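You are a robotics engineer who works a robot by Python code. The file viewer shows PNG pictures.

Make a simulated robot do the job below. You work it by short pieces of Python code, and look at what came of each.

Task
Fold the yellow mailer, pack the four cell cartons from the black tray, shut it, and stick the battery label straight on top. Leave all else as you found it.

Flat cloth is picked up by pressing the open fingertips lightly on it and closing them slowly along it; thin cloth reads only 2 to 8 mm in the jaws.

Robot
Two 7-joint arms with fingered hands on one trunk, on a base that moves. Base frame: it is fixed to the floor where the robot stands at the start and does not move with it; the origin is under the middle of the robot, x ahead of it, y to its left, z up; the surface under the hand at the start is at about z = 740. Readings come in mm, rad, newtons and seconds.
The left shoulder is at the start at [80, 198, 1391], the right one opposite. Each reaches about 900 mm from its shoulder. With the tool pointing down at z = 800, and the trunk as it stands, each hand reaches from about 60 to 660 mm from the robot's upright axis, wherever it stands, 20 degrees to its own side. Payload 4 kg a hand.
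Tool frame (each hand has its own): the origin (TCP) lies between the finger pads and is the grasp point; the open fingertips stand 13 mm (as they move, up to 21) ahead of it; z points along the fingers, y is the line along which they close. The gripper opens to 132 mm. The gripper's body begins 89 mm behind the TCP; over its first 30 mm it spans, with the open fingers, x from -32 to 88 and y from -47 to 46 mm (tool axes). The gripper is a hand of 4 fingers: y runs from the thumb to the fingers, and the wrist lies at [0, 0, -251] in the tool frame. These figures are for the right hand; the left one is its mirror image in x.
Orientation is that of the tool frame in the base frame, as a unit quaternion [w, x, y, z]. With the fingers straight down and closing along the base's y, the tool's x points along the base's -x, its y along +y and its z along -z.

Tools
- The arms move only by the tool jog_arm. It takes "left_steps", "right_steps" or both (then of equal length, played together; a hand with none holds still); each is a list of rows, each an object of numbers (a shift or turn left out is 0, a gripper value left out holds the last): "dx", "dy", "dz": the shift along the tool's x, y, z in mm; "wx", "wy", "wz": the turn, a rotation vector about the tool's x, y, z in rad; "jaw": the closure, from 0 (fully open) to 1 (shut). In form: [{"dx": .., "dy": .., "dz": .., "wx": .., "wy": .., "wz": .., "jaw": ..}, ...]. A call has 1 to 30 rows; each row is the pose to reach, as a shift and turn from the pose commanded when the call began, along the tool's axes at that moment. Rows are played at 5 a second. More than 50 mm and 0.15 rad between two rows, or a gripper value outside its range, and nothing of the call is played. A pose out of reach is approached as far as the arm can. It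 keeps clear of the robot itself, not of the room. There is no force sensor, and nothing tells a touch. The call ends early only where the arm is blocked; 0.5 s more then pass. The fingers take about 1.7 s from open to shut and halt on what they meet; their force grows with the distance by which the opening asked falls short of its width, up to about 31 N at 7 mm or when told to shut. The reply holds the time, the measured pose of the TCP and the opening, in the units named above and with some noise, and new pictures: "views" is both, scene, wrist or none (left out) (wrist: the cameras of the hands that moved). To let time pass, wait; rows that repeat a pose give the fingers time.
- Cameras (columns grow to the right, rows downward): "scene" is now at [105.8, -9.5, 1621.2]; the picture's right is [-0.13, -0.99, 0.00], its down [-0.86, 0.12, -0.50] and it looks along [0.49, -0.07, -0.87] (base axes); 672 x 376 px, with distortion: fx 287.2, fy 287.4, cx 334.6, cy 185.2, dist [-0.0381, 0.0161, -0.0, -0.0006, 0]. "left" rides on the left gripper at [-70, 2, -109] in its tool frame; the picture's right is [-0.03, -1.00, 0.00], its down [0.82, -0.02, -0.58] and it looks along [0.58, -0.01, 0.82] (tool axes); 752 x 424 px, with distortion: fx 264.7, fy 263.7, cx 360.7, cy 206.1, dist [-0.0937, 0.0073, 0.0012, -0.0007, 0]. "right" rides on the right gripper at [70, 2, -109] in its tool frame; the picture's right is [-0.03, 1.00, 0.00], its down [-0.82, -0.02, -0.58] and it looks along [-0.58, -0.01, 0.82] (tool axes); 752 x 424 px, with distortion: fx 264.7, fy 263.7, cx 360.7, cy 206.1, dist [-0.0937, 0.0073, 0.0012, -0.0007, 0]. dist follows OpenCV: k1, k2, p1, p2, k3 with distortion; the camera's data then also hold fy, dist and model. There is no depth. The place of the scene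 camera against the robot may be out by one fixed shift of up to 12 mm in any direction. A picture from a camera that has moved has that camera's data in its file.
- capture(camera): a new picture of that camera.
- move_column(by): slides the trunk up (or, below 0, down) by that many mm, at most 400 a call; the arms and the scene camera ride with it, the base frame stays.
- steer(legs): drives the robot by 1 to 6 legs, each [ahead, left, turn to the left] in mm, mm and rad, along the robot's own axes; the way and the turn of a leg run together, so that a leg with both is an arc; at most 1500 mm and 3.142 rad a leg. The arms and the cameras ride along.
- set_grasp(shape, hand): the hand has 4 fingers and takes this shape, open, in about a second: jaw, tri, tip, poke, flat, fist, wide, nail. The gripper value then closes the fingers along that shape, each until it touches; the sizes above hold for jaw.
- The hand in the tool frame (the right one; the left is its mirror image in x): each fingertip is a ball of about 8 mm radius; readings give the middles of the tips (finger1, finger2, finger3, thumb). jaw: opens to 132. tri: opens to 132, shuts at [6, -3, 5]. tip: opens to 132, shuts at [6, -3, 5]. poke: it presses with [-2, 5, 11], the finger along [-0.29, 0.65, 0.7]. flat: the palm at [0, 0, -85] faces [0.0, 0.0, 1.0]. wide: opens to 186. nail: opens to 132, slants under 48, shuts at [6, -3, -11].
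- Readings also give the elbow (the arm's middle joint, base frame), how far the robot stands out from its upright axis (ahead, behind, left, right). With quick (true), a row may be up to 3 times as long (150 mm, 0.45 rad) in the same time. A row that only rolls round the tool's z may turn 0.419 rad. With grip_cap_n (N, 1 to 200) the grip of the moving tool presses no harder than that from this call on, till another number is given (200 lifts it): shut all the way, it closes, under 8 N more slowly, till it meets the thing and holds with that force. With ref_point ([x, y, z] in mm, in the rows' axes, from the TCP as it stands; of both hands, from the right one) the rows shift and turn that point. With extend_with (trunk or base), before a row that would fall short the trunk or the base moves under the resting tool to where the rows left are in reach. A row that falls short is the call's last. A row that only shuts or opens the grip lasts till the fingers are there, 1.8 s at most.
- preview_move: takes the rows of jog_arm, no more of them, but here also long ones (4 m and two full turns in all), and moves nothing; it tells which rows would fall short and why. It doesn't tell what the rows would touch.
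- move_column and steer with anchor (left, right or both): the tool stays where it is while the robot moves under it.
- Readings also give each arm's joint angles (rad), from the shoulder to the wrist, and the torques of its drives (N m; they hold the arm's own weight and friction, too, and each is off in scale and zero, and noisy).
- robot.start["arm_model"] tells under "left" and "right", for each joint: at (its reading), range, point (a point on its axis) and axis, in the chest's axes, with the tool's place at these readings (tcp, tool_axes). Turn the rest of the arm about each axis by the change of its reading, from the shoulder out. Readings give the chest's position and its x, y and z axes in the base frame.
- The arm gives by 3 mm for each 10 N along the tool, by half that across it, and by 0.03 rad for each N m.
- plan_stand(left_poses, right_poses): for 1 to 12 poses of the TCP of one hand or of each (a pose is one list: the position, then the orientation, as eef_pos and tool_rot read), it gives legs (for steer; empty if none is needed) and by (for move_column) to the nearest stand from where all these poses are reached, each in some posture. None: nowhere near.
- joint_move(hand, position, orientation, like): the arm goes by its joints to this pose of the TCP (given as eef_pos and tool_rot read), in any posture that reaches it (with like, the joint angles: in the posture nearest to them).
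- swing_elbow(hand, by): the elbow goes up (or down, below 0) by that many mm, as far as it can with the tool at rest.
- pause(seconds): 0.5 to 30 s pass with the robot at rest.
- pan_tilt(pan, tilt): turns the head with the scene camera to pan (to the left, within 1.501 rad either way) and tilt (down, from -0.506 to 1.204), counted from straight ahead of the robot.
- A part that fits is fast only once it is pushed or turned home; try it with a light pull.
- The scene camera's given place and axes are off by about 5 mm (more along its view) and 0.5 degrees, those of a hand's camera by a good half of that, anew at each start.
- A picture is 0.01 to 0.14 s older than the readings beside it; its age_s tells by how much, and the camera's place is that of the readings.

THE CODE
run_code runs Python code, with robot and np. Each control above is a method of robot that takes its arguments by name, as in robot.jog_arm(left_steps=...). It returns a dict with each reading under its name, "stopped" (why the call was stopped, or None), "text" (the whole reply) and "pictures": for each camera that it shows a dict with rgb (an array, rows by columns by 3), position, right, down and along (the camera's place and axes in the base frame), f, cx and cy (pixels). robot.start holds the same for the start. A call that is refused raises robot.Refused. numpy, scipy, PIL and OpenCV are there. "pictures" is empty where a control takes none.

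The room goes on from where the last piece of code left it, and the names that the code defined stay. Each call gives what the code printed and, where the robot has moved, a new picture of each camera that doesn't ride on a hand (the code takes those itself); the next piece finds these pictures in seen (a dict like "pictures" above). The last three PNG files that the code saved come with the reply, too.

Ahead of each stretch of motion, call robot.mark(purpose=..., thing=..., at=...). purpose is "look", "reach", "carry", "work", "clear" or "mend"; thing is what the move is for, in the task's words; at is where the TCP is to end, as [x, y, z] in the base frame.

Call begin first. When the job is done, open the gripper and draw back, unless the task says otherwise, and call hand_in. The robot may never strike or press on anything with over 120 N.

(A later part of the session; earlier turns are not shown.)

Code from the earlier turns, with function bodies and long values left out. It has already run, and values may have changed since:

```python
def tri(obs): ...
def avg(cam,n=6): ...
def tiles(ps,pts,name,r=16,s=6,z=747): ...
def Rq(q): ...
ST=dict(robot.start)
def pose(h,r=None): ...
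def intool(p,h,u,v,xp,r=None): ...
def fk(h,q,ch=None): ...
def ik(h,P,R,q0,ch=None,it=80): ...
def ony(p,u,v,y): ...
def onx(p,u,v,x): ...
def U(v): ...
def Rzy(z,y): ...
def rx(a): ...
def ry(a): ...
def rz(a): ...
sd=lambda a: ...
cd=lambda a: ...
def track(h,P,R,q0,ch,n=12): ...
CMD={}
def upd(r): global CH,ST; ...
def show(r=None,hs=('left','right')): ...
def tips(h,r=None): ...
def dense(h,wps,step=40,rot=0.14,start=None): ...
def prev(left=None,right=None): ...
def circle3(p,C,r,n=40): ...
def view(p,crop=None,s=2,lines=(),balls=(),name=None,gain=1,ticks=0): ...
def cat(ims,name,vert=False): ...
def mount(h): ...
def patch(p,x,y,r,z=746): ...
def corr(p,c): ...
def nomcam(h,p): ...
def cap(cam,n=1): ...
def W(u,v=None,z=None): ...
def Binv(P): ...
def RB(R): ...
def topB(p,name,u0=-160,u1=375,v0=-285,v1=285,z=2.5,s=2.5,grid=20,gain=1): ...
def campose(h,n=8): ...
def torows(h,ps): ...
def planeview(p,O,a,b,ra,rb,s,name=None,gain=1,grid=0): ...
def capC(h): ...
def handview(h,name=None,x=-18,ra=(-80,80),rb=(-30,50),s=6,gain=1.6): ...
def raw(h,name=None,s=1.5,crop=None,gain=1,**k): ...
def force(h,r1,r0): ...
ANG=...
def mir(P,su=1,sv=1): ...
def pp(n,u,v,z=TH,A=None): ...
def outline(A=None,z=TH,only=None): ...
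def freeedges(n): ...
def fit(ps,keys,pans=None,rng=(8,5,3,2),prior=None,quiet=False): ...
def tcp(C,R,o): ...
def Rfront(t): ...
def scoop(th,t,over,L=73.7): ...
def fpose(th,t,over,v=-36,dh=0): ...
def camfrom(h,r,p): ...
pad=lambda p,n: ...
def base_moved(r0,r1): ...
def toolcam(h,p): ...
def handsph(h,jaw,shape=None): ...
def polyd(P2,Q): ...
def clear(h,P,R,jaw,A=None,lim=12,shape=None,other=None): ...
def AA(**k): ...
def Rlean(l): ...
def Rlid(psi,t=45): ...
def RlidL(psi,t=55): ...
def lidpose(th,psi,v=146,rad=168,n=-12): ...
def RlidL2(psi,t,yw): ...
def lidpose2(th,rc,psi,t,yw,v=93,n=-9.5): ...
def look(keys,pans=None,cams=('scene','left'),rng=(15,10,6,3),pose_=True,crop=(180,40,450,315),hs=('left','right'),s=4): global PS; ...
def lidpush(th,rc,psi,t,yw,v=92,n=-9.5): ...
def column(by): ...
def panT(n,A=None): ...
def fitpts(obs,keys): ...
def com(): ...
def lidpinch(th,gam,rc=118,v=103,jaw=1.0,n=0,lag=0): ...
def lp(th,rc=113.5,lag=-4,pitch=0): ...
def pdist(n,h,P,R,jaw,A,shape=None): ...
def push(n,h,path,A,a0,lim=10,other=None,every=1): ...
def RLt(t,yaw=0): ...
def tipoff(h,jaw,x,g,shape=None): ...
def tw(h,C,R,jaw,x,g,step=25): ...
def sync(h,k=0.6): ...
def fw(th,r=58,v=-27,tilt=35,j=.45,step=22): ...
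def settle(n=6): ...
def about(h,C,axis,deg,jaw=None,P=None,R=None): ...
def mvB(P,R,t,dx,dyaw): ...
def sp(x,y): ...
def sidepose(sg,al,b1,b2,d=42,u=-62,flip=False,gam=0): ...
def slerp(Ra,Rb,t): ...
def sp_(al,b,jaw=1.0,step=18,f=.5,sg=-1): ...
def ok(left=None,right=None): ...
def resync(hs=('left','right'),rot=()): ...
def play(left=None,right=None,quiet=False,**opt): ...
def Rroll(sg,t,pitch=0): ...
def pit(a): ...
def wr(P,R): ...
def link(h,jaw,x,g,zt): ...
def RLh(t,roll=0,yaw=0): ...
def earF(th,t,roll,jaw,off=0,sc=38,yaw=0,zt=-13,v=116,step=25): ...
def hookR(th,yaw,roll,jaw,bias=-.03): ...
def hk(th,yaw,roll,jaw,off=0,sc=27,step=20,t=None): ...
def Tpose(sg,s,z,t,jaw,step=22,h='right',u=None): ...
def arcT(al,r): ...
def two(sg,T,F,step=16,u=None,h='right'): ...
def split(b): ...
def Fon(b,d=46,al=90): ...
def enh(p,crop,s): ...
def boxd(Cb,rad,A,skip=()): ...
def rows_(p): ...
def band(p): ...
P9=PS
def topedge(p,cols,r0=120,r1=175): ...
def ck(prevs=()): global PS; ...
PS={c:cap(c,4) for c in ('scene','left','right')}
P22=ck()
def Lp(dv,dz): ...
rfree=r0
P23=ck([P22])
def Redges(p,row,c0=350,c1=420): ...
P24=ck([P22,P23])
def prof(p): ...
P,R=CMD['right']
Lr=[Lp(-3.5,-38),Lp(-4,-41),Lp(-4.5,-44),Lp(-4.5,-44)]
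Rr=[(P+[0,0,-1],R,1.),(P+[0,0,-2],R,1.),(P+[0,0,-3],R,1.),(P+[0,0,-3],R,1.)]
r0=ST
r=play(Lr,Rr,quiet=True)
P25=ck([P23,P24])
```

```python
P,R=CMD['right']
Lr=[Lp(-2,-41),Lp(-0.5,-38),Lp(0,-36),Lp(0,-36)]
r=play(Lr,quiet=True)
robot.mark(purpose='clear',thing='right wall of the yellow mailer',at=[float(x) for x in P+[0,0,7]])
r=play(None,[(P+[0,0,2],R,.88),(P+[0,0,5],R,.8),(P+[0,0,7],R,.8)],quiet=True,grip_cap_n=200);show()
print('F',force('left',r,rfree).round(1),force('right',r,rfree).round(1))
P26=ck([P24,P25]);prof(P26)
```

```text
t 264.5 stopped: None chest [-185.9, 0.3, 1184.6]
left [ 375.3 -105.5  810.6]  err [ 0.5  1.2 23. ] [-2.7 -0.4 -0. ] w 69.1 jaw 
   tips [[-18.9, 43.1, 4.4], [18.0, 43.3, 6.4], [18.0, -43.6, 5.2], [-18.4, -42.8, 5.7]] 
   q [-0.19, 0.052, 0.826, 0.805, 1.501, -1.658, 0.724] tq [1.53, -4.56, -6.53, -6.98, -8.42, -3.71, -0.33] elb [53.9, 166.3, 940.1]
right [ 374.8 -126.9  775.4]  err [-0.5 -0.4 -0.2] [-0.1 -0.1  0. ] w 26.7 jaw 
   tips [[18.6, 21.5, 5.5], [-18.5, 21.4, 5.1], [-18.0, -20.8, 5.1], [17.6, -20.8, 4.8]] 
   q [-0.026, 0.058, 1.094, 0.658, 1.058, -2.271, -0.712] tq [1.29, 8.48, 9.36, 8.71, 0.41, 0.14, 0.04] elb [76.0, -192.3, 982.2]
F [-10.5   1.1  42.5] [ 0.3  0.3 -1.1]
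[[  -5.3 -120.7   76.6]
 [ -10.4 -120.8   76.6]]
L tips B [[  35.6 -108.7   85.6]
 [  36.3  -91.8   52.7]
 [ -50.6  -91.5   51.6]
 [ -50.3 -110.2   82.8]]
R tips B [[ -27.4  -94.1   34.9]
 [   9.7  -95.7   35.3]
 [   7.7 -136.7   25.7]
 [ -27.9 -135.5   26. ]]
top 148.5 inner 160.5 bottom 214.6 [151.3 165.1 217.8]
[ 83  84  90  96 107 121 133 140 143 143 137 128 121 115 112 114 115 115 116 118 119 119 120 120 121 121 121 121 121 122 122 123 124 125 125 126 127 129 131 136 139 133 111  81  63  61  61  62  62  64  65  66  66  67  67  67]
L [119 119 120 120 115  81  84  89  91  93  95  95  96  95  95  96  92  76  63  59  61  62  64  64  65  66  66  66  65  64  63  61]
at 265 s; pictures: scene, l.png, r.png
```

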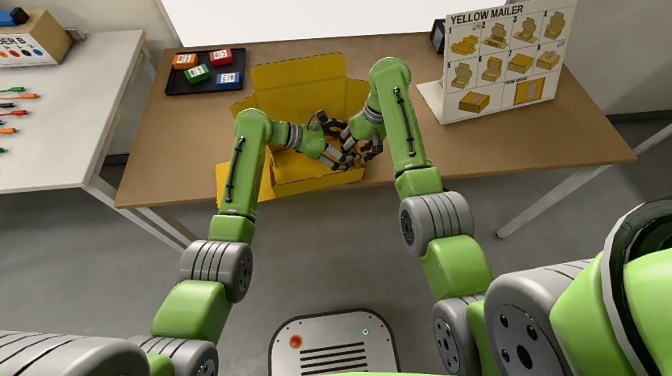

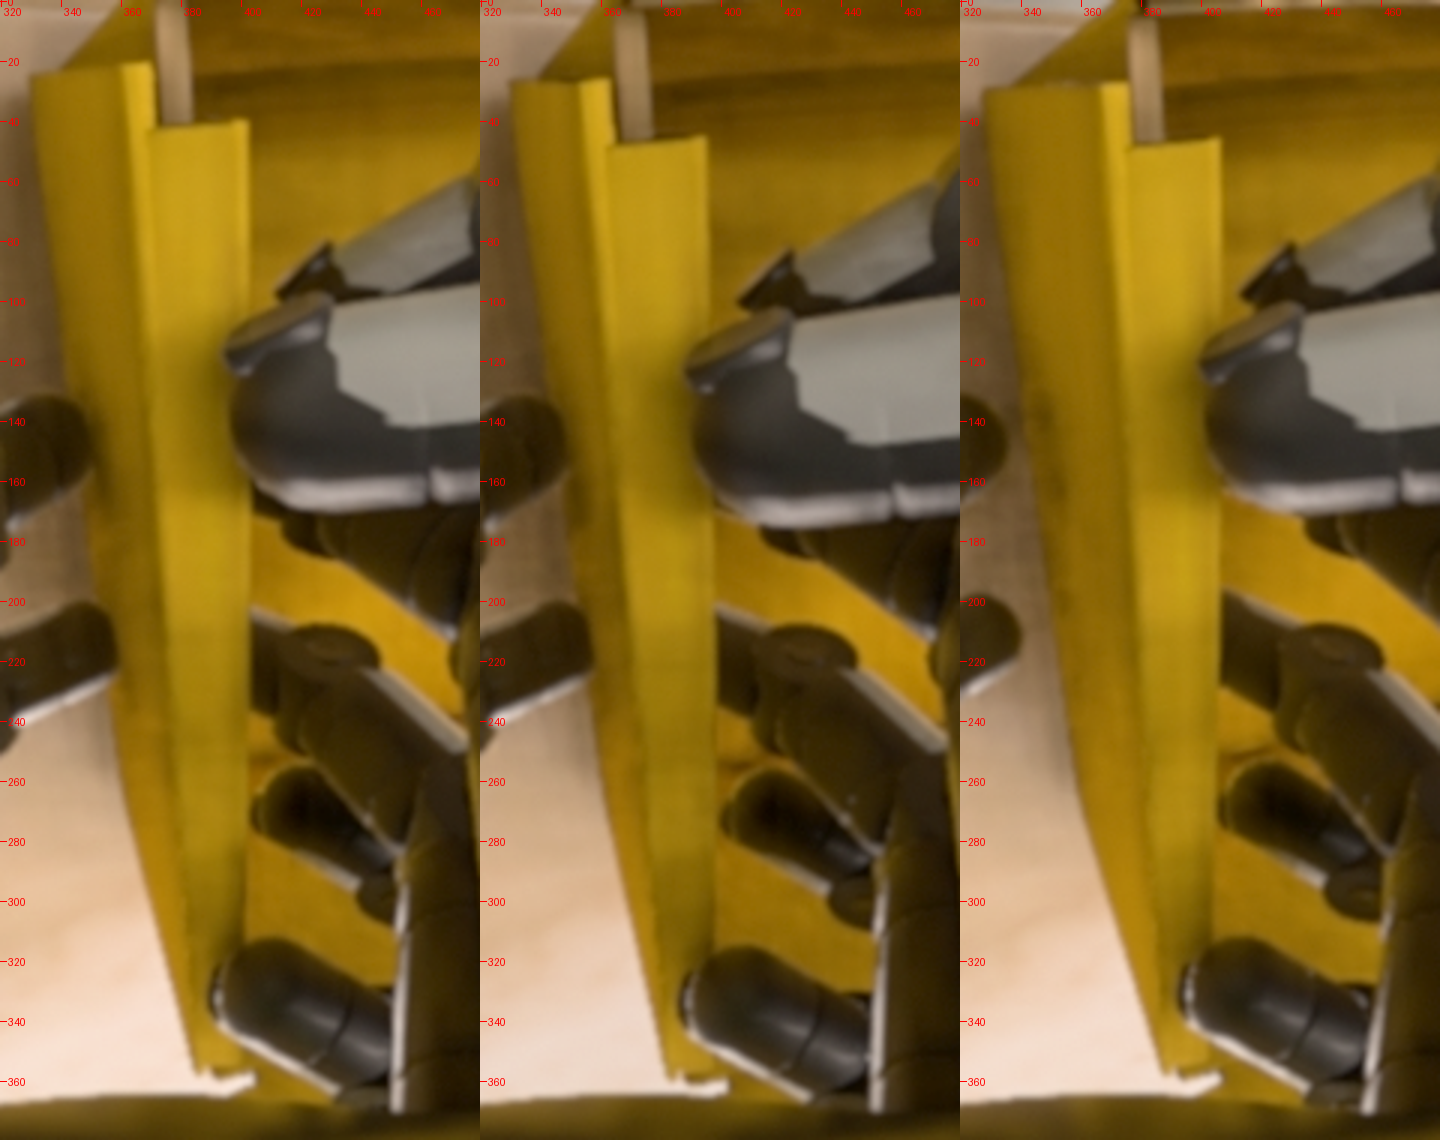

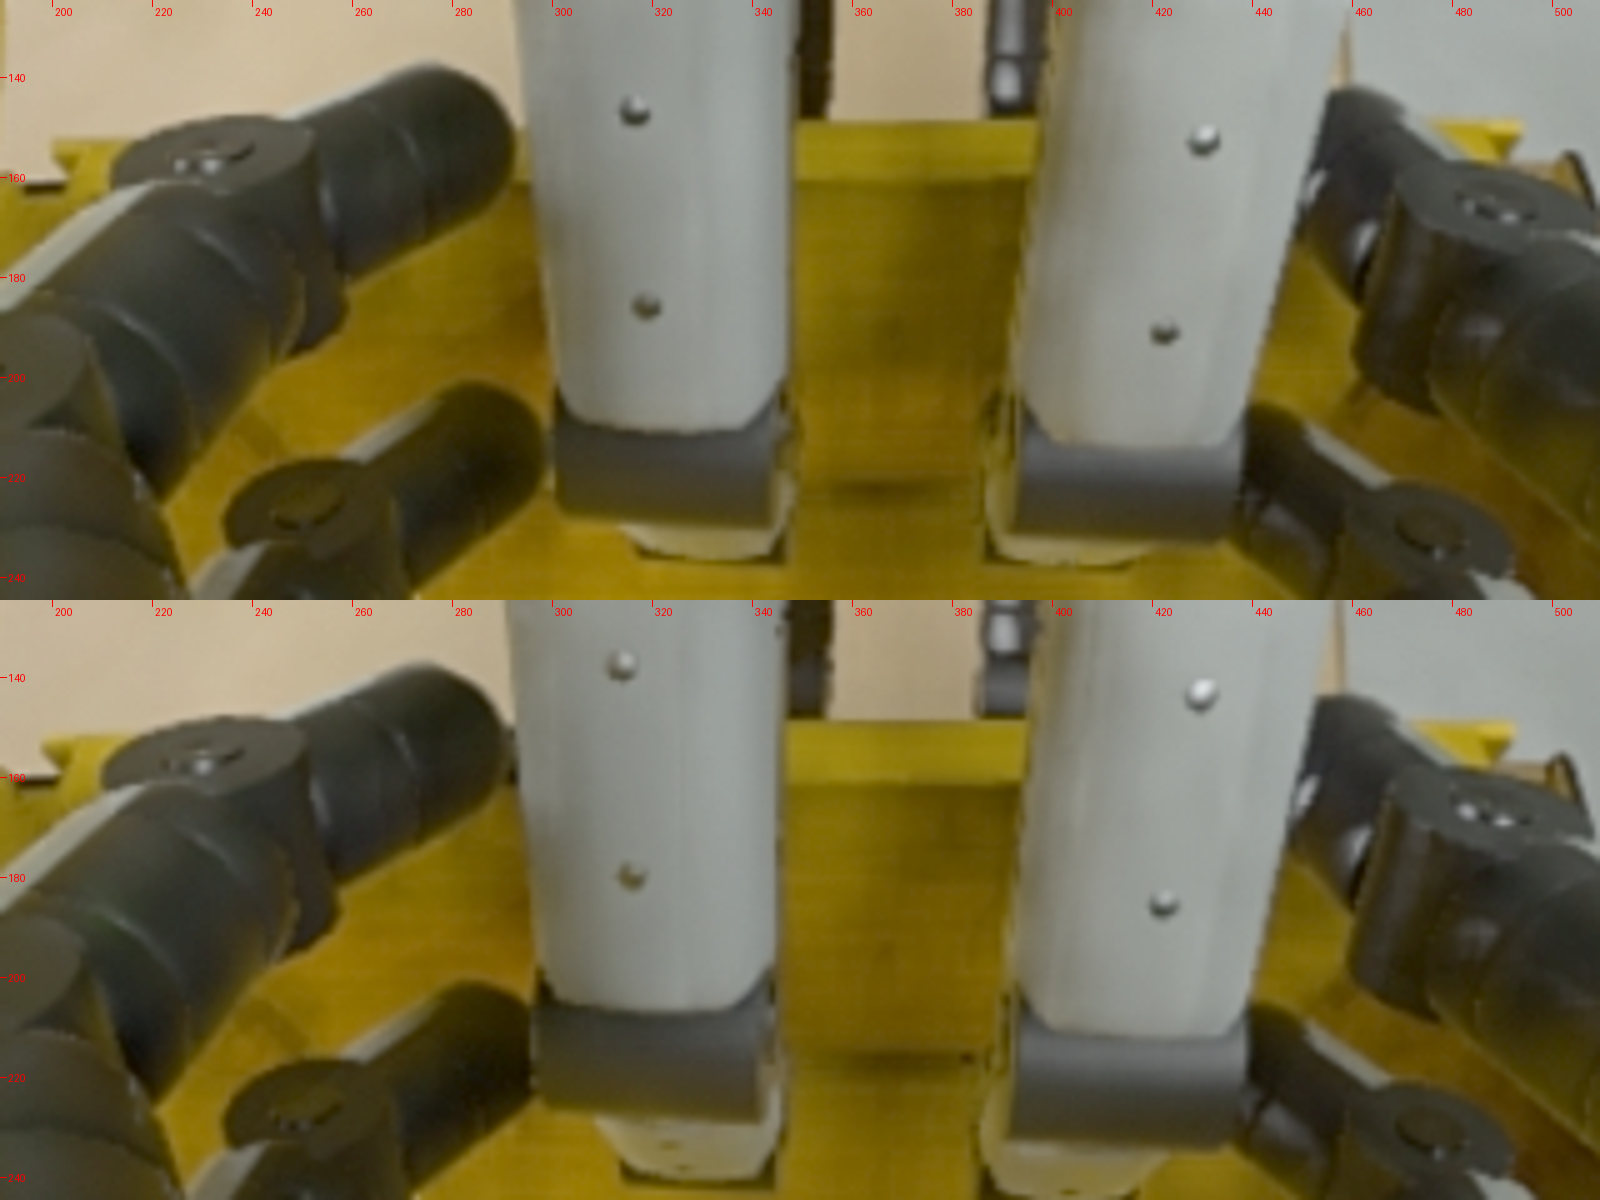

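```python
robot.mark(purpose='clear',thing='top of the right wall',at=[float(x) for x in Lp(4,2)[0]])
Lr=[Lp(0,-28),Lp(0,-20),Lp(0,-12),Lp(1,-5),Lp(4,2)]
r=play(Lr,quiet=True);show()
P27=ck([P25,P26]);prof(P27)
look(None,pose_=['inL','sideL','front'],hs=None)
```

```text
t 266.0 stopped: None chest [-180.6, -1.7, 1184.4]
left [ 373.3 -101.4  823.7]  err [-1.1  1.3 -1.9] [-0.   0.5 -0. ] w 69.9 jaw 
   tips [[-18.9, 43.1, 4.4], [18.7, 43.6, 5.3], [17.7, -42.4, 5.6], [-18.7, -42.7, 5.5]] 
   q [-0.194, 0.016, 0.902, 0.833, 1.477, -1.723, 0.822] tq [-0.9, 13.06, 13.19, 7.14, 1.11, 0.77, -0.11] elb [49.0, 165.9, 945.0]
right [ 377.8 -128.4  773.5]  err [ 2.5 -1.9 -2.1] [0.  0.2 0.1] w 27.3 jaw 
   tips [[18.6, 21.5, 5.5], [-18.5, 21.4, 5.1], [-18.0, -20.8, 5.1], [17.6, -20.8, 4.8]] 
   q [-0.026, 0.049, 1.103, 0.661, 1.061, -2.276, -0.707] tq [1.19, 8.85, 9.02, 8.03, 0.32, 0.19, -0.04] elb [70.8, -191.6, 980.7]
[[  -8.1 -121.1   76.6]
 [ -13.6 -121.3   76.6]]
L tips B [[  34.1 -105.1   97.5]
 [  34.7  -85.4   65.5]
 [ -51.3  -86.8   65.4]
 [ -51.7 -106.5   96. ]]
R tips B [[ -24.5  -95.9   33.1]
 [  12.5  -97.4   33.4]
 [  10.5 -138.5   23.7]
 [ -25.1 -137.2   24.1]]
top 155.4 inner 166.5 bottom 213.7 [158.6 171.7 215.7]
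[ 84  83  82  82  82  81  82  86  92 102 113 122 128 133 138 137 131 126 126 127 128 130 130 131 131 131 130 131 131 131 131 132 132 132 132 131 130 130 129 128 128 127 126 126 126 128 130 126 113  95  86  84  85  86  86  86]
L [126 125 124 123 124 123 123 121 122 124 120 104  88  90  92  92  90  91  85  81  80  77  69  57  51  53  54  54  53  53  54  54]
{'x': np.float64(375.9), 'y': np.float64(-9.3), 'yaw': np.float64(7.6)} n 67 med 0.5
at 266 s; pictures: scene, l.png, r.png, s.png
```

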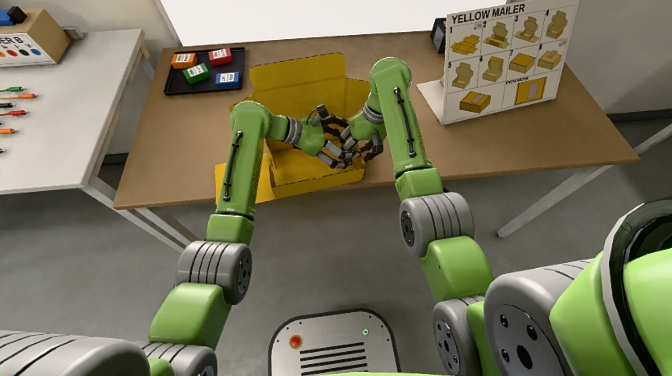

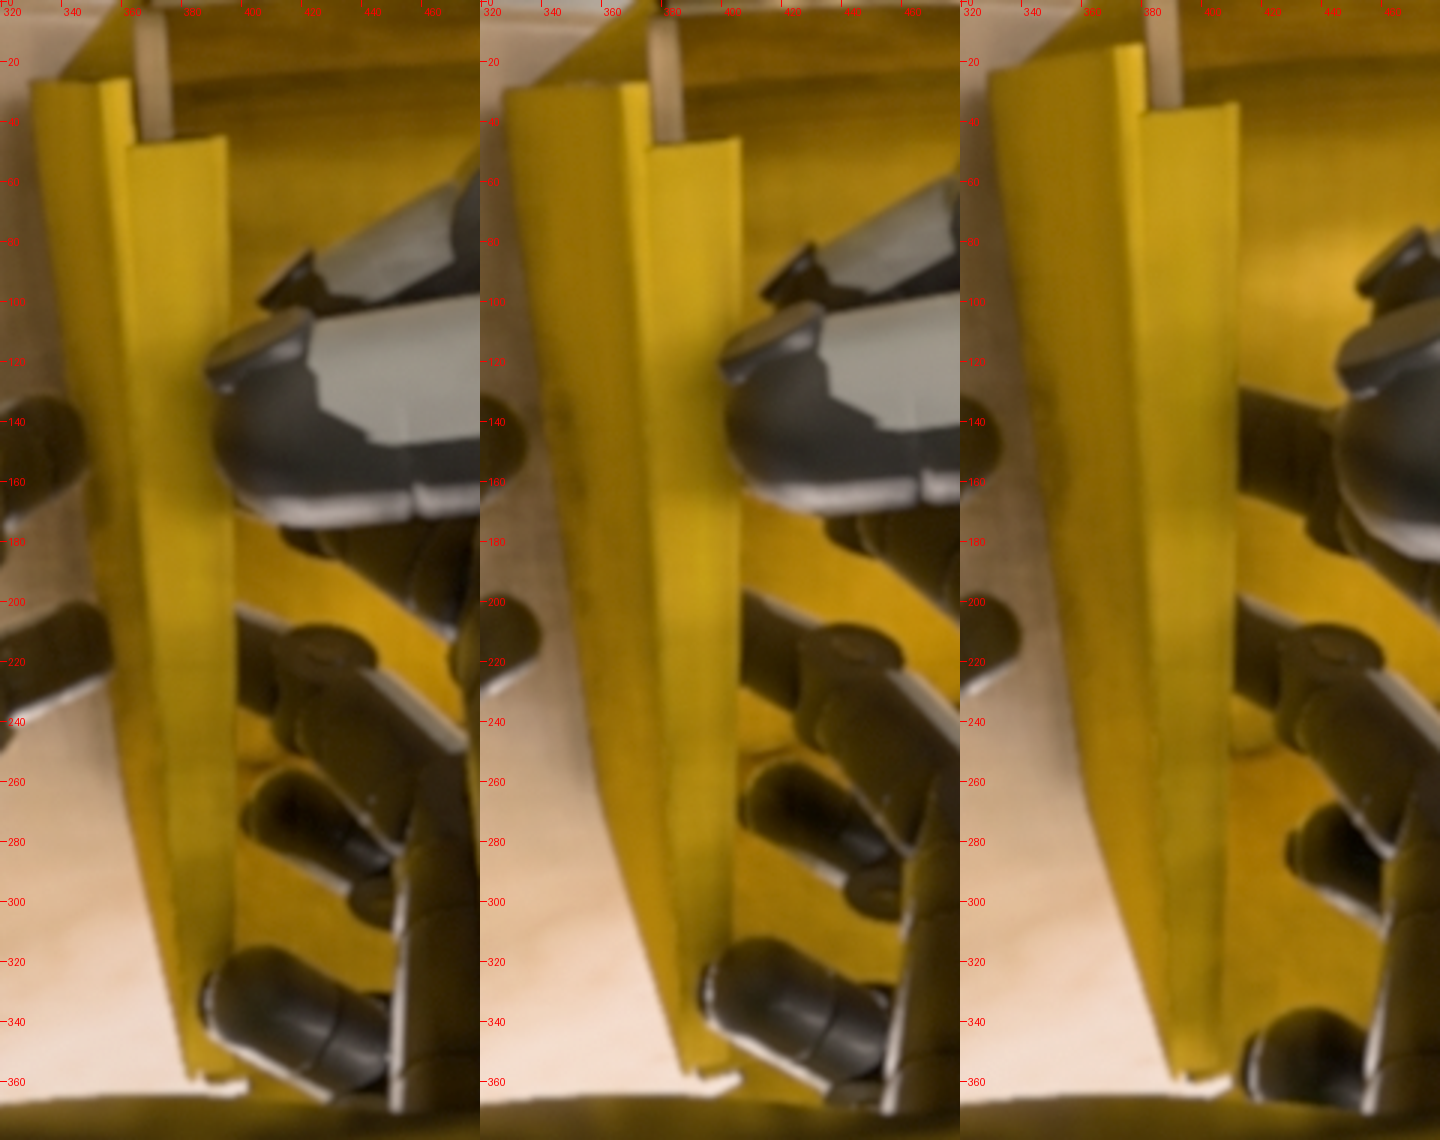

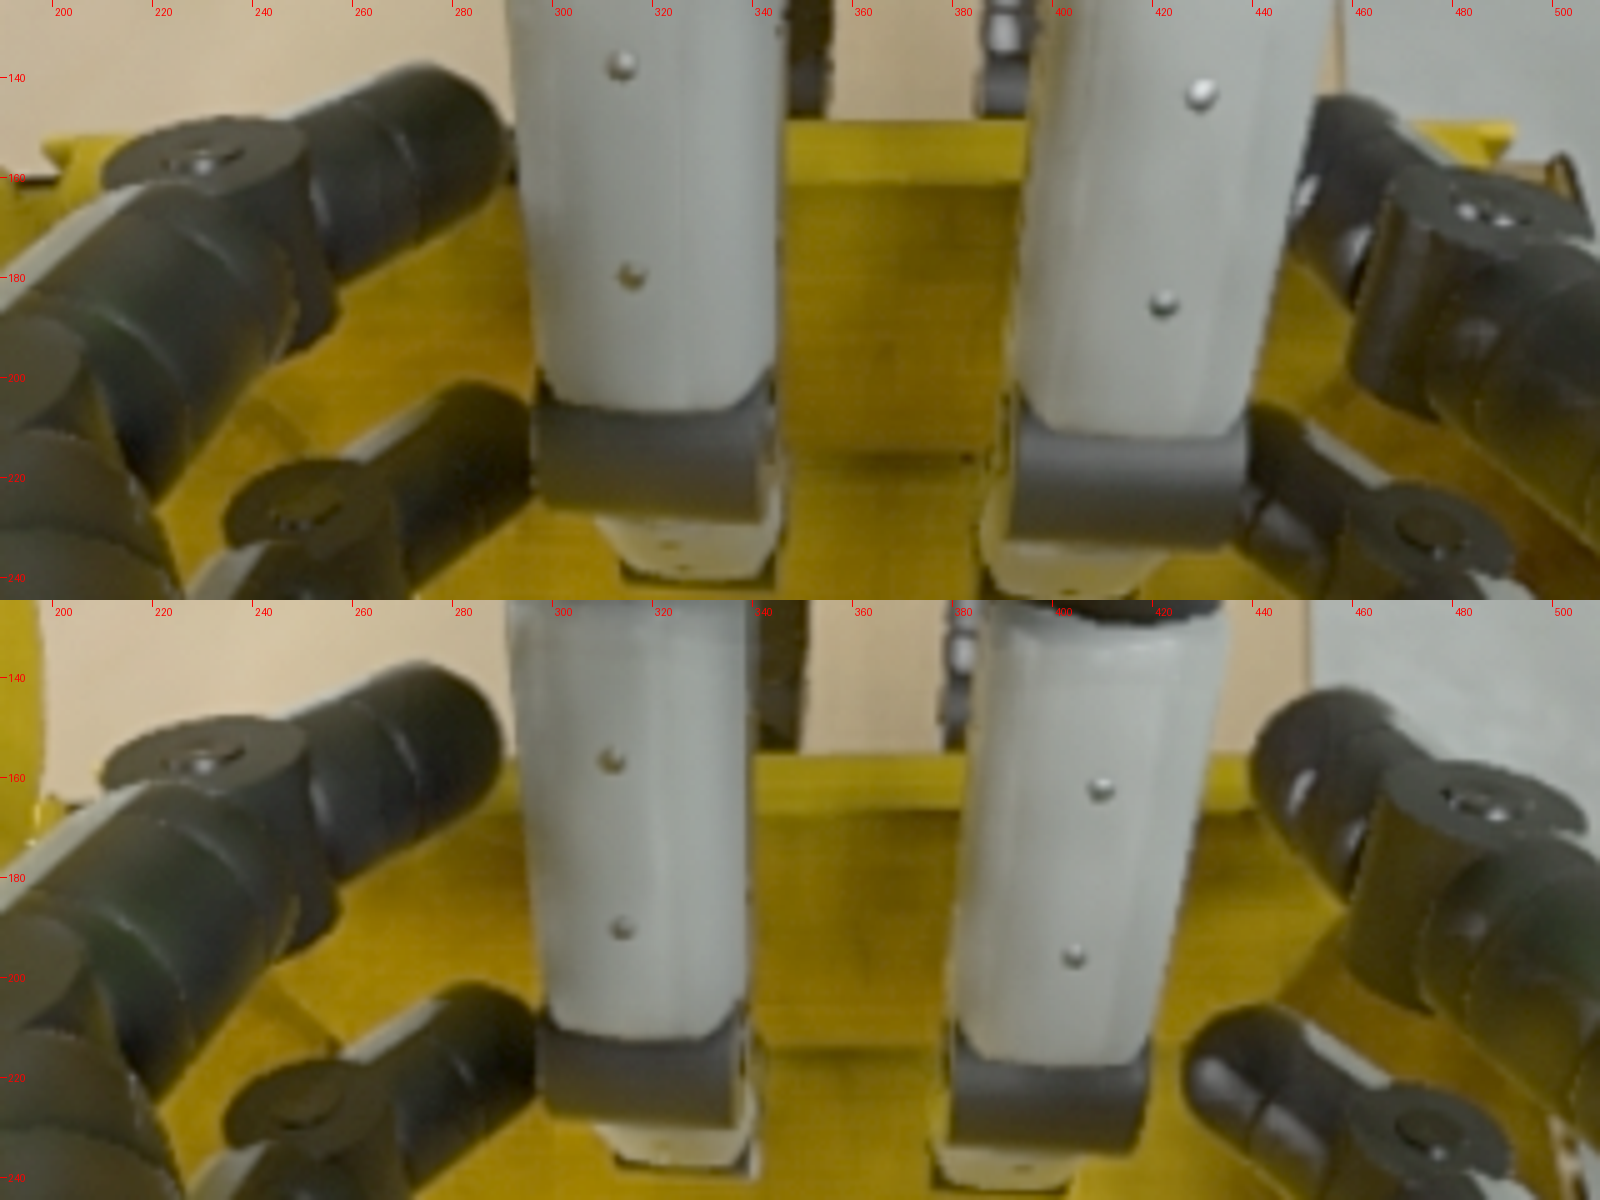

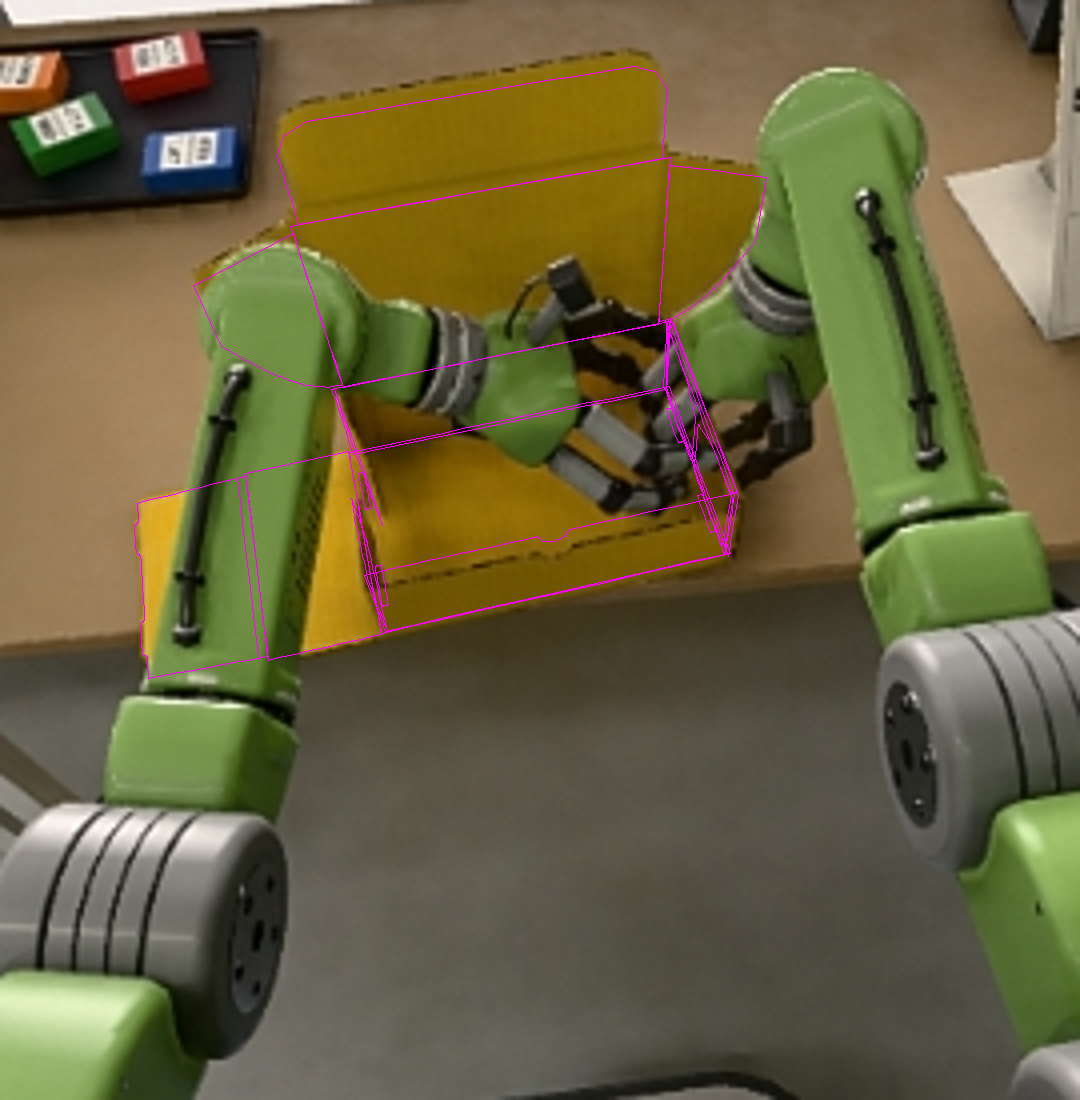

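```python
ANG.update(front=83,back=87,lid=3,spR=90,inR=90,sideR=90,earFL=88,earBL=98)
fit([PS['scene']],['x','y','yaw'],['inL','sideL','front'],rng=(6,4,3));fit([PS['scene']],['back'],['lid','tuck','dustR','dustL'],rng=(8,5,3))
def RRh(t,roll=0,yaw=0): return RB(rz(yaw)@ry(roll)@Rzy((0,sd(t),-cd(t)),(1,0,0)))
def RrL(t,yaw=0): return RB(rz(yaw)@Rzy((0,-sd(t),-cd(t)),(0,-cd(t),sd(t))))
def both(L,R,A,lim=8):
    n=max(len(L),len(R))
    for i in range(n):
        l=L[min(i,len(L)-1)];r_=R[min(i,len(R)-1)]
        print(i,Binv(l[0]).round(0),round(l[2],2),clear('left',*l,A,lim,other=r_),'|',Binv(r_[0]).round(0),round(r_[2],2),clear('right',*r_,A,lim))
PL,RL=CMD['left'];P,R=CMD['right']
RL1=RrL(72,7);PLu=tcp(W(-52,296,-24),RL1,tipoff('left',1,18,1))
wl=[(W(-10,-30,112),slerp(RL,RL1,.12),.55),(W(-25,130,128),slerp(RL,RL1,.45),.8),(W(-62,270,85),slerp(RL,RL1,.85),1.),(W(-78,305,20),RL1,1.),(PLu,RL1,1.)]
Lr=dense('left',wl,step=45)
RR1=RRh(45);PRd=tcp(W(-3,-22,24),RR1,[-18,0,5])
wr_=[(P+[0,0,4],R,.72),(W(-9,-122,108),R,.62),(W(-8,-95,118),slerp(R,RR1,.45),.55),(W(-4,-40,92),slerp(R,RR1,.85),.5),(PRd,RR1,.47)]
Rr=dense('right',wr_,step=40)
print(len(Lr),len(Rr));both(Lr,Rr,AA());r=prev(Lr,Rr)
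```

```text
{'x': np.float64(371.7), 'y': np.float64(-10.4), 'yaw': np.float64(6.4)} n 61 med 0.39
{'back': np.float64(86.8)} n 125 med 0.76
15 16
0 [ -9. -61.  99.] 0.51 ['HAND F-d-F-p 7'] | [  -9. -116.   40.] 0.72 []
1 [-10. -30. 112.] 0.55 ['HAND F-d-F-p 21'] | [  -9. -119.   74.] 0.67 []
2 [-14.  10. 116.] 0.61 [] | [  -9. -122.  108.] 0.62 []
3 [-18.  50. 120.] 0.68 [] | [  -9. -118.  110.] 0.61 []
4 [-21.  90. 124.] 0.74 [] | [  -9. -113.  111.] 0.6 []
5 [-25. 130. 128.] 0.8 [] | [  -8. -108.  113.] 0.58 []
6 [-32. 158. 119.] 0.84 [] | [  -8. -104.  115.] 0.57 []
7 [-40. 186. 111.] 0.88 [] | [ -8. -99. 116.] 0.56 []
8 [-47. 214. 102.] 0.92 [] | [ -8. -95. 118.] 0.55 []
9 [-55. 242.  94.] 0.96 [] | [ -7. -84. 113.] 0.54 ['sideR:T-d(in) 7', 'spR:T-d(out) 5', 'inR:T-d(in) 7']
10 [-62. 270.  85.] 1.0 [] | [ -6. -73. 108.] 0.53 ['spR:T-d(out) 7', 'inR:T-d(out) 6']
11 [-70. 288.  52.] 1.0 [] | [ -6. -62. 102.] 0.52 []
12 [-78. 305.  20.] 1.0 [] | [ -5. -51.  97.] 0.51 []
13 [-74. 303.  -5.] 1.0 [] | [ -4. -40.  92.] 0.5 []
14 [-71. 301. -30.] 1.0 [] | [ -3. -26.  66.] 0.48 []
15 [-71. 301. -30.] 1.0 [] | [ -3. -13.  40.] 0.47 ['sideR:sensor(out) 3', 'spR:sensor(out) 3', 'inR:sensor(in) 7']
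every row is in reach
left fingertips at the last pose, as now bent (base frame): [[254.0, 260.0, 749.0], [289.0, 268.0, 749.0], [282.0, 293.0, 668.0], [246.0, 285.0, 667.0]]
right fingertips at the last pose, as now bent (base frame): [[389.0, -5.0, 789.0], [392.0, -31.0, 763.0], [350.0, -35.0, 763.0], [347.0, -10.0, 789.0]]
at 266 s; pictures: scene
```

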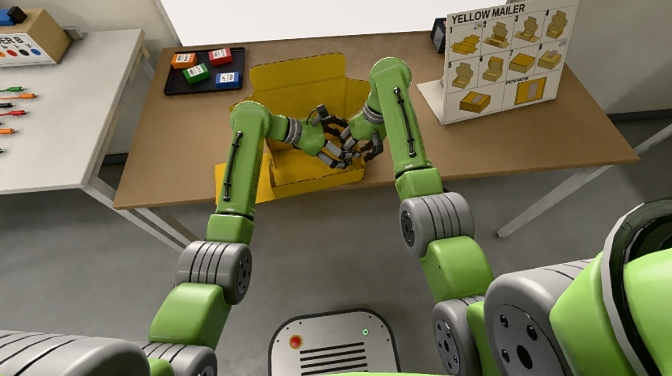

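```python
RR1=RRh(30);PRd=tcp(W(-3,-12,20),RR1,[-18,0,5])
wr_=[(P+[0,0,4],R,.78),(W(-9,-122,110),R,.66),(W(-8,-92,124),slerp(R,RR1,.45),.55),(W(-4,-35,92),slerp(R,RR1,.88),.5),(PRd,RR1,.47,30)]
Rr=dense('right',wr_,step=40)
print(len(Lr),len(Rr));both(Lr,Rr,AA(),7);ok(Lr,Rr)
print(clear('right',PRd+[0,0,-9],RR1,.47,AA(),12))
robot.mark(purpose='reach',thing='left side flap of the yellow mailer',at=[float(x) for x in PLu])
r=play(Lr,Rr);settle()
look(['back'],['lid','tuck','dustR','dustL'],cams=('scene',),pose_=['inL','sideL','front'],crop=(160,40,430,315))
```

```text
15 16
0 [ -9. -61.  99.] 0.51 ['HAND F-d-F-p 8'] | [  -9. -116.   40.] 0.78 ['sideR:T+d(out) 5']
1 [-10. -30. 112.] 0.55 ['HAND F-d-F-p 23'] | [  -9. -119.   75.] 0.72 []
2 [-14.  10. 116.] 0.61 [] | [  -9. -122.  110.] 0.66 []
3 [-18.  50. 120.] 0.68 [] | [  -9. -116.  113.] 0.64 []
4 [-21.  90. 124.] 0.74 [] | [  -9. -110.  116.] 0.62 []
5 [-25. 130. 128.] 0.8 [] | [  -8. -104.  118.] 0.59 []
6 [-32. 158. 119.] 0.84 [] | [ -8. -98. 121.] 0.57 []
7 [-40. 186. 111.] 0.88 [] | [ -8. -92. 124.] 0.55 []
8 [-47. 214. 102.] 0.92 [] | [ -7. -81. 118.] 0.54 []
9 [-55. 242.  94.] 0.96 [] | [ -6. -69. 111.] 0.53 []
10 [-62. 270.  85.] 1.0 [] | [ -6. -58. 105.] 0.52 []
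11 [-70. 288.  52.] 1.0 [] | [ -5. -46.  98.] 0.51 []
12 [-78. 305.  20.] 1.0 [] | [ -4. -35.  92.] 0.5 []
13 [-74. 303.  -5.] 1.0 [] | [ -4. -23.  72.] 0.49 []
14 [-71. 301. -30.] 1.0 [] | [ -3. -11.  53.] 0.48 []
15 [-71. 301. -30.] 1.0 [] | [-3.  1. 33.] 0.47 []
every row is in reach
left fingertips at the last pose, as now bent (base frame): [[254.0, 260.0, 749.0], [289.0, 268.0, 749.0], [282.0, 293.0, 668.0], [246.0, 285.0, 667.0]]
right fingertips at the last pose, as now bent (base frame): [[387.0, 10.0, 777.0], [391.0, -21.0, 759.0], [349.0, -25.0, 759.0], [345.0, 6.0, 777.0]]
['base:F-d(in) 0', 'base:T-d(in) 0', 'table:T-d 3']
t 270.6 stopped: None chest [-181.2, -0.4, 1180.5]
left [266.8 280.2 709.5]  err [-0.9 -0.6 -0.4] [-0.1  0.5 -0.2] w 0.0 jaw 
   tips [[-18.5, 3.0, 4.2], [17.7, 4.1, 4.9], [17.9, -4.7, 4.5], [-19.4, -5.4, 4.3]] 
   q [0.782, 0.161, 0.555, 0.571, 2.133, -2.599, -0.983] tq [-0.69, 12.4, 10.73, 5.6, 1.0, 0.65, -0.05] elb [12.0, 311.4, 911.8]
right [368.8 -12.4 772.5]  err [ 0.2 -2.7 -0.8] [-0.1 -0.1  0. ] w 69.4 jaw 
   tips [[17.8, 42.8, 5.2], [-17.7, 42.8, 4.8], [-17.5, -43.2, 5.2], [17.9, -43.2, 4.0]] 
   q [-0.122, 0.059, 1.262, 0.318, 1.178, -1.984, 0.696] tq [1.45, 9.25, 9.33, 8.01, 0.69, 0.23, 0.01] elb [76.3, -176.4, 1006.4]
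{'x': np.float64(373.4), 'y': np.float64(-9.9), 'yaw': np.float64(6.8)} n 117 med 0.42
{'back': np.float64(87.2)} n 118 med 0.39
at 271 s; pictures: scene, l.png, s.png
```

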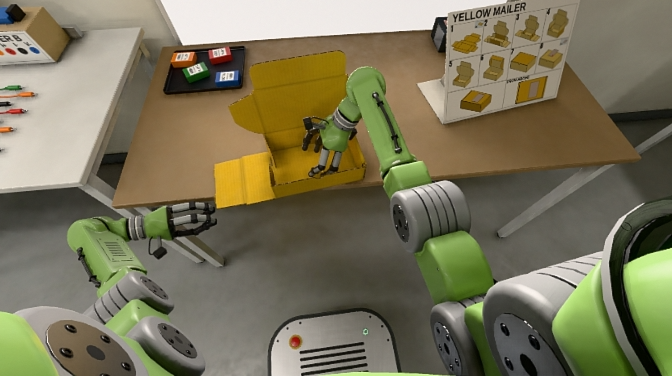

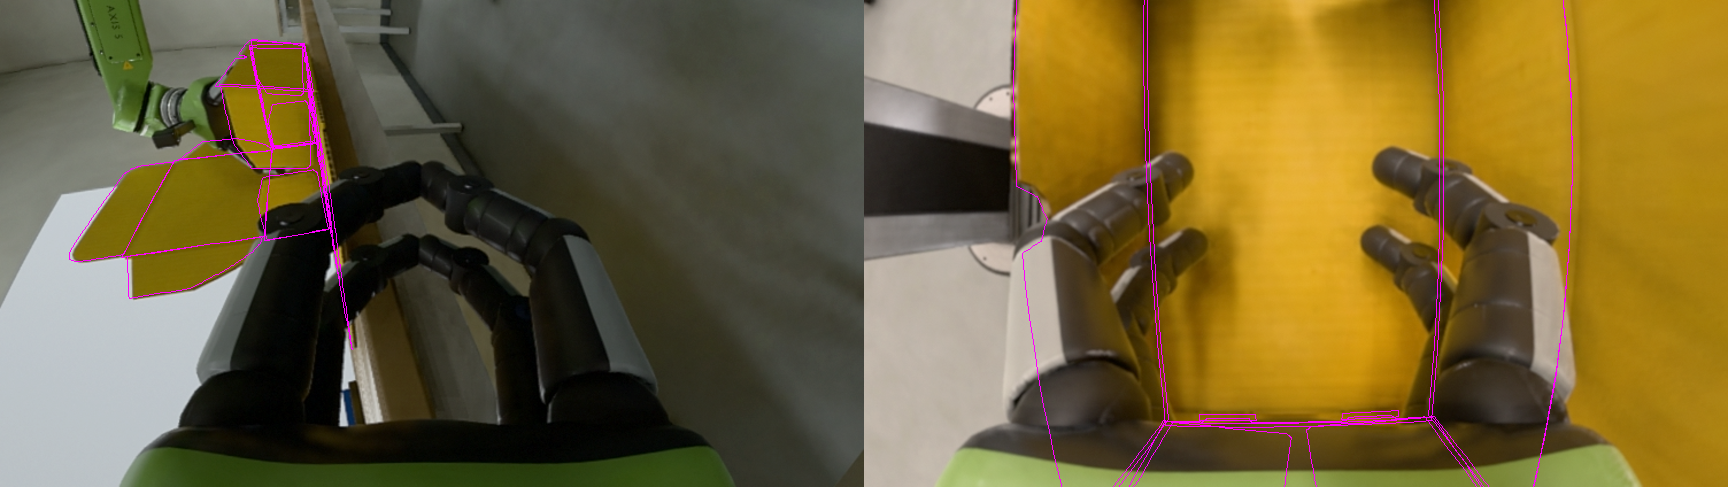

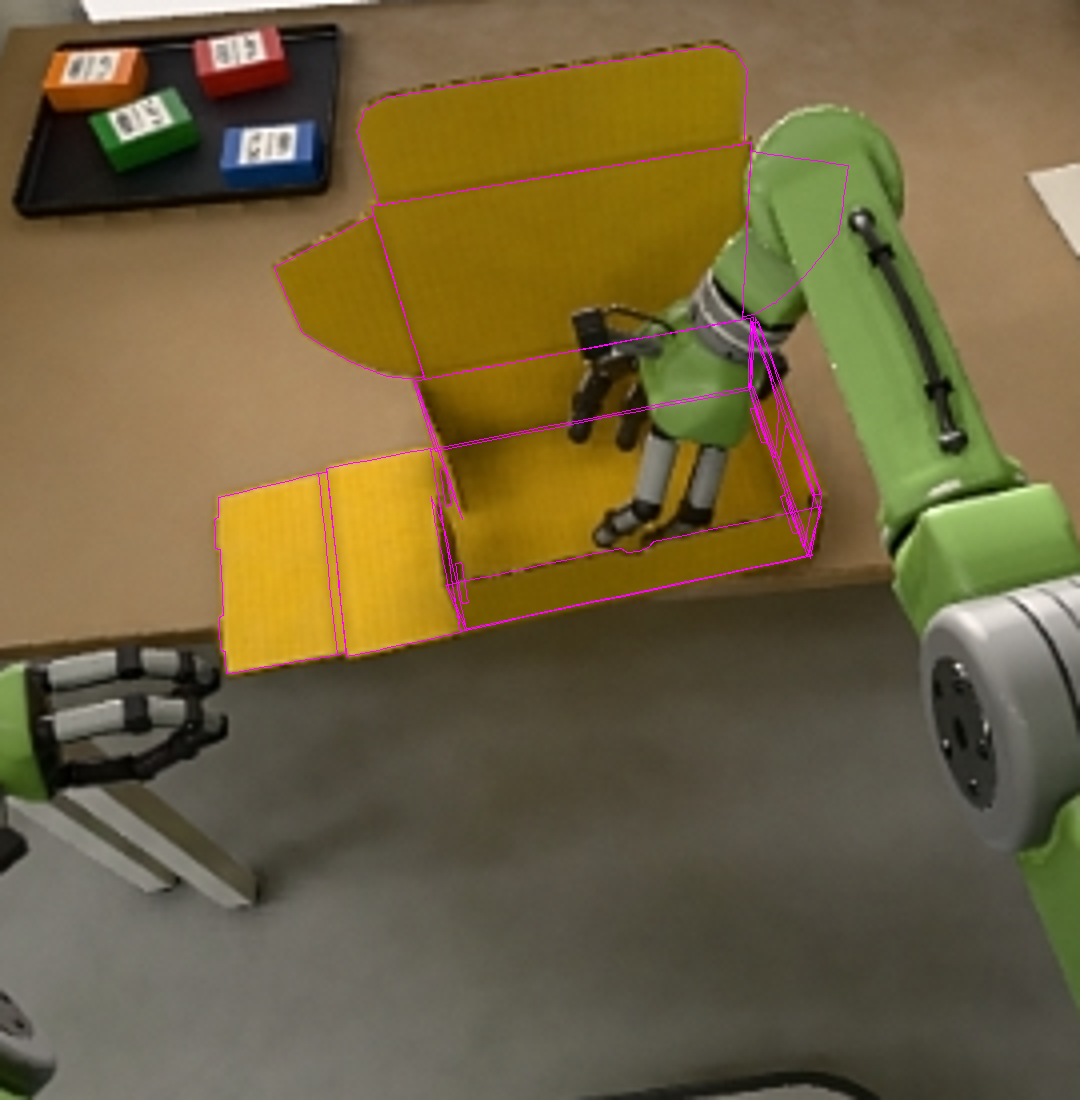

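```python
def Fp(u,s,z,t,yaw,jaw,step=30):
    R=RrL(t,yaw);return (tcp(W(u,s,z),R,tipoff('left',jaw,18,1)),R,jaw,step)
seq=[(-52,252,-20,72,7,1.,None)]
for al,u,yaw,jaw,r_ in ((8,-52,7,1,128),(22,-48,6,1,126),(36,-34,4,.95,125),(50,-18,2,.85,124),(64,-4,1,.73,124),(78,6,0,.61,124),(90,8,0,.5,124)):
    s_,z_=arcT(al,r_);seq.append((u,s_,z_,72,yaw,jaw,al))
wl=[Fp(*x[:6]) for x in seq]
oth=(CMD['right'][0]+[0,0,-9],CMD['right'][1],.47)
for x,w in zip(seq,wl):
    al=x[6] or 0
    print(al,np.round(x[:3]),Binv(w[0]).round(0),clear('left',*w[:3],AA(sideL=al),10,other=oth),clear('left',*w[:3],AA(sideL=al*.8,spL=al*.25,inL=al*.2),0))
UR=-10
ph2=[two(1,T,Fon(b,46),h='left') for b,T in ((20,(150,44)),(40,(142,43)),(60,(136,42)),(80,(133,40)),(100,(132,39)))]
for b,w in zip((20,40,60,80,100),ph2):
    print(b,Binv(w[0]).round(0),np.degrees(np.arccos(-w[1][2,2])).round(0),round(w[2],2),clear('left',*w[:3],AA(sideL=90,spL=b*.6,inL=b*.4),10,other=oth))
Lr=dense('left',wl+ph2);print(len(Lr));r=prev(Lr)
```

```text
0 [-52 252 -20] [-71. 257. -26.] ['inL:F+m(in) -8', 'table:sensor 7'] ['inL:F+m(in) -8']
8 [-52. 249.  10.] [-71. 254.   4.] ['inL:F+d(out) -8', 'table:T+d 10'] ['inL:F+d(out) -8']
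22 [-48. 241.  40.] [-67. 246.  34.] ['inL:F+m(in) -8'] ['inL:F+m(in) -9']
36 [-34. 227.  67.] [-53. 234.  58.] ['inL:F-m(out) -9'] ['inL:F-m(out) -8']
50 [-18. 207.  90.] [-36. 217.  75.] ['inL:F-m(out) -2'] ['inL:F-d(out) -4']
64 [ -4. 183. 109.] [-22. 196.  86.] ['inL:F-d(out) -1'] ['inL:F-d(out) -4']
78 [  6. 155. 121.] [-12. 171.  90.] ['inL:F-d(out) -0'] ['inL:F-d(out) -4']
90 [  8. 130. 125.] [-10. 147.  88.] ['inL:F-d(out) -0'] ['inL:F-d(out) -4']
20 [-10. 136.  88.] 67.0 0.42 ['inL:F-d(out) 1']
40 [-10. 124.  86.] 61.0 0.43 ['inL:F-d(out) 2']
60 [-10. 114.  80.] 54.0 0.45 ['earFL:T-d(out) 7', 'sideL:T-d(out) 6', 'inL:F-d(out) 2']
80 [-10. 108.  73.] 46.0 0.49 ['earFL:T-d(out) 4', 'sideL:T-d(out) 3', 'inL:F-d(out) 2']
100 [-10. 105.  65.] 36.0 0.55 ['earFL:T-d(out) 3', 'sideL:T-d(out) 2', 'inL:F-d(out) 2']
19
every row is in reach
left fingertips at the last pose, as now bent (base frame): [[333.0, 85.0, 803.0], [369.0, 89.0, 802.0], [368.0, 96.0, 797.0], [331.0, 93.0, 798.0]]
at 271 s; pictures: scene
```

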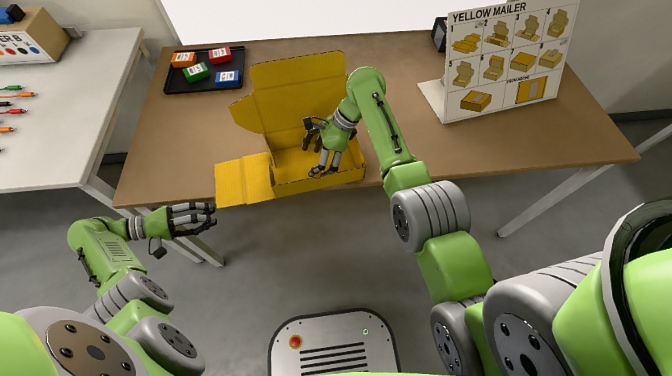

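```python
seq[0]=(-52,253,-40,72,9,1.,None);seq[1]=(-52,250,4,72,9,1.,8);seq[2]=(-48,241,40,72,7,1.,22)
wl=[Fp(*x[:6]) for x in seq]
for w in wl[:2]: print(clear('left',*w[:3],AA(),12))
Lr=dense('left',wl+ph2[:2])
PRp=CMD['right'][0]+[0,2,-21];RR1=CMD['right'][1]
Rr=dense('right',[(PRp,RR1,.47,8)])
Lr=[Lr[0]]+Lr;ok(Lr,Rr)
robot.mark(purpose='work',thing='left side flap of the yellow mailer',at=[float(x) for x in Lr[-1][0]])
r0=ST;r=play(Lr,Rr);settle();print('F',force('left',r,r0).round(1),force('right',r,r0).round(1))
ANG.update(sideL=90,spL=24,inL=16,earFL=90)
look(None,pose_=['front'],crop=(160,40,430,315))
print('L tips B',Binv(tips('left')).round(1));print('R tips B',Binv(tips('right')).round(1))
```

```text
['inL:F+m(out) 2', 'table:sensor 8']
['inL:F+d(in) -7', 'inL:T+d(out) 3', 'table:F+d 9']
every row is in reach
left fingertips at the last pose, as now bent (base frame): [[331.0, 105.0, 826.0], [367.0, 108.0, 826.0], [367.0, 113.0, 818.0], [330.0, 109.0, 819.0]]
right fingertips at the last pose, as now bent (base frame): [[409.0, 15.0, 756.0], [413.0, -16.0, 738.0], [327.0, -26.0, 738.0], [324.0, 5.0, 756.0]]
t 274.2 stopped: None chest [-185.3, -0.8, 1179.5]
left [347.3 113.6 827.6]  err [-1.5  1.5  2.1] [-0.3  0.4  0. ] w 78.1 jaw 
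   tips [[-17.5, 50.8, 5.0], [17.5, 51.7, 4.5], [17.1, -44.4, 5.3], [-19.2, -45.1, 6.3]] 
   q [0.304, -0.049, 0.904, 0.897, 1.937, -2.304, -0.651] tq [-1.72, 10.28, 11.88, 6.42, 0.76, 0.53, -0.06] elb [30.5, 240.0, 931.2]
right [369.5  -9.1 766.5]  err [ 0.9 -1.4 14.2] [-0.6 -0.1  0.1] w 69.4 jaw 
   tips [[17.8, 42.8, 5.2], [-17.7, 42.8, 4.8], [-17.5, -43.2, 5.2], [17.9, -43.2, 4.0]] 
   q [-0.129, 0.086, 1.227, 0.311, 1.157, -1.965, 0.684] tq [0.97, 1.71, 0.83, -0.66, -1.46, -0.01, -0.19] elb [81.7, -175.6, 1004.4]
F [ 3.4  0.8 -0.8] [-4.6 -3.1 21.7]
{'x': np.float64(373.1), 'y': np.float64(-10.0), 'yaw': np.float64(7.0)} n 25 med 0.47
L tips B [[-27.8  97.  129.8]
 [  7.2  96.9 130.6]
 [  6.3 142.5  46. ]
 [-30.  142.1  45.2]]
R tips B [[ 39.5  19.   30.7]
 [ 39.2 -12.1  13.7]
 [-46.8 -11.   13.4]
 [-46.5  19.2  31.8]]
at 274 s; pictures: scene, l.png, s.png
```

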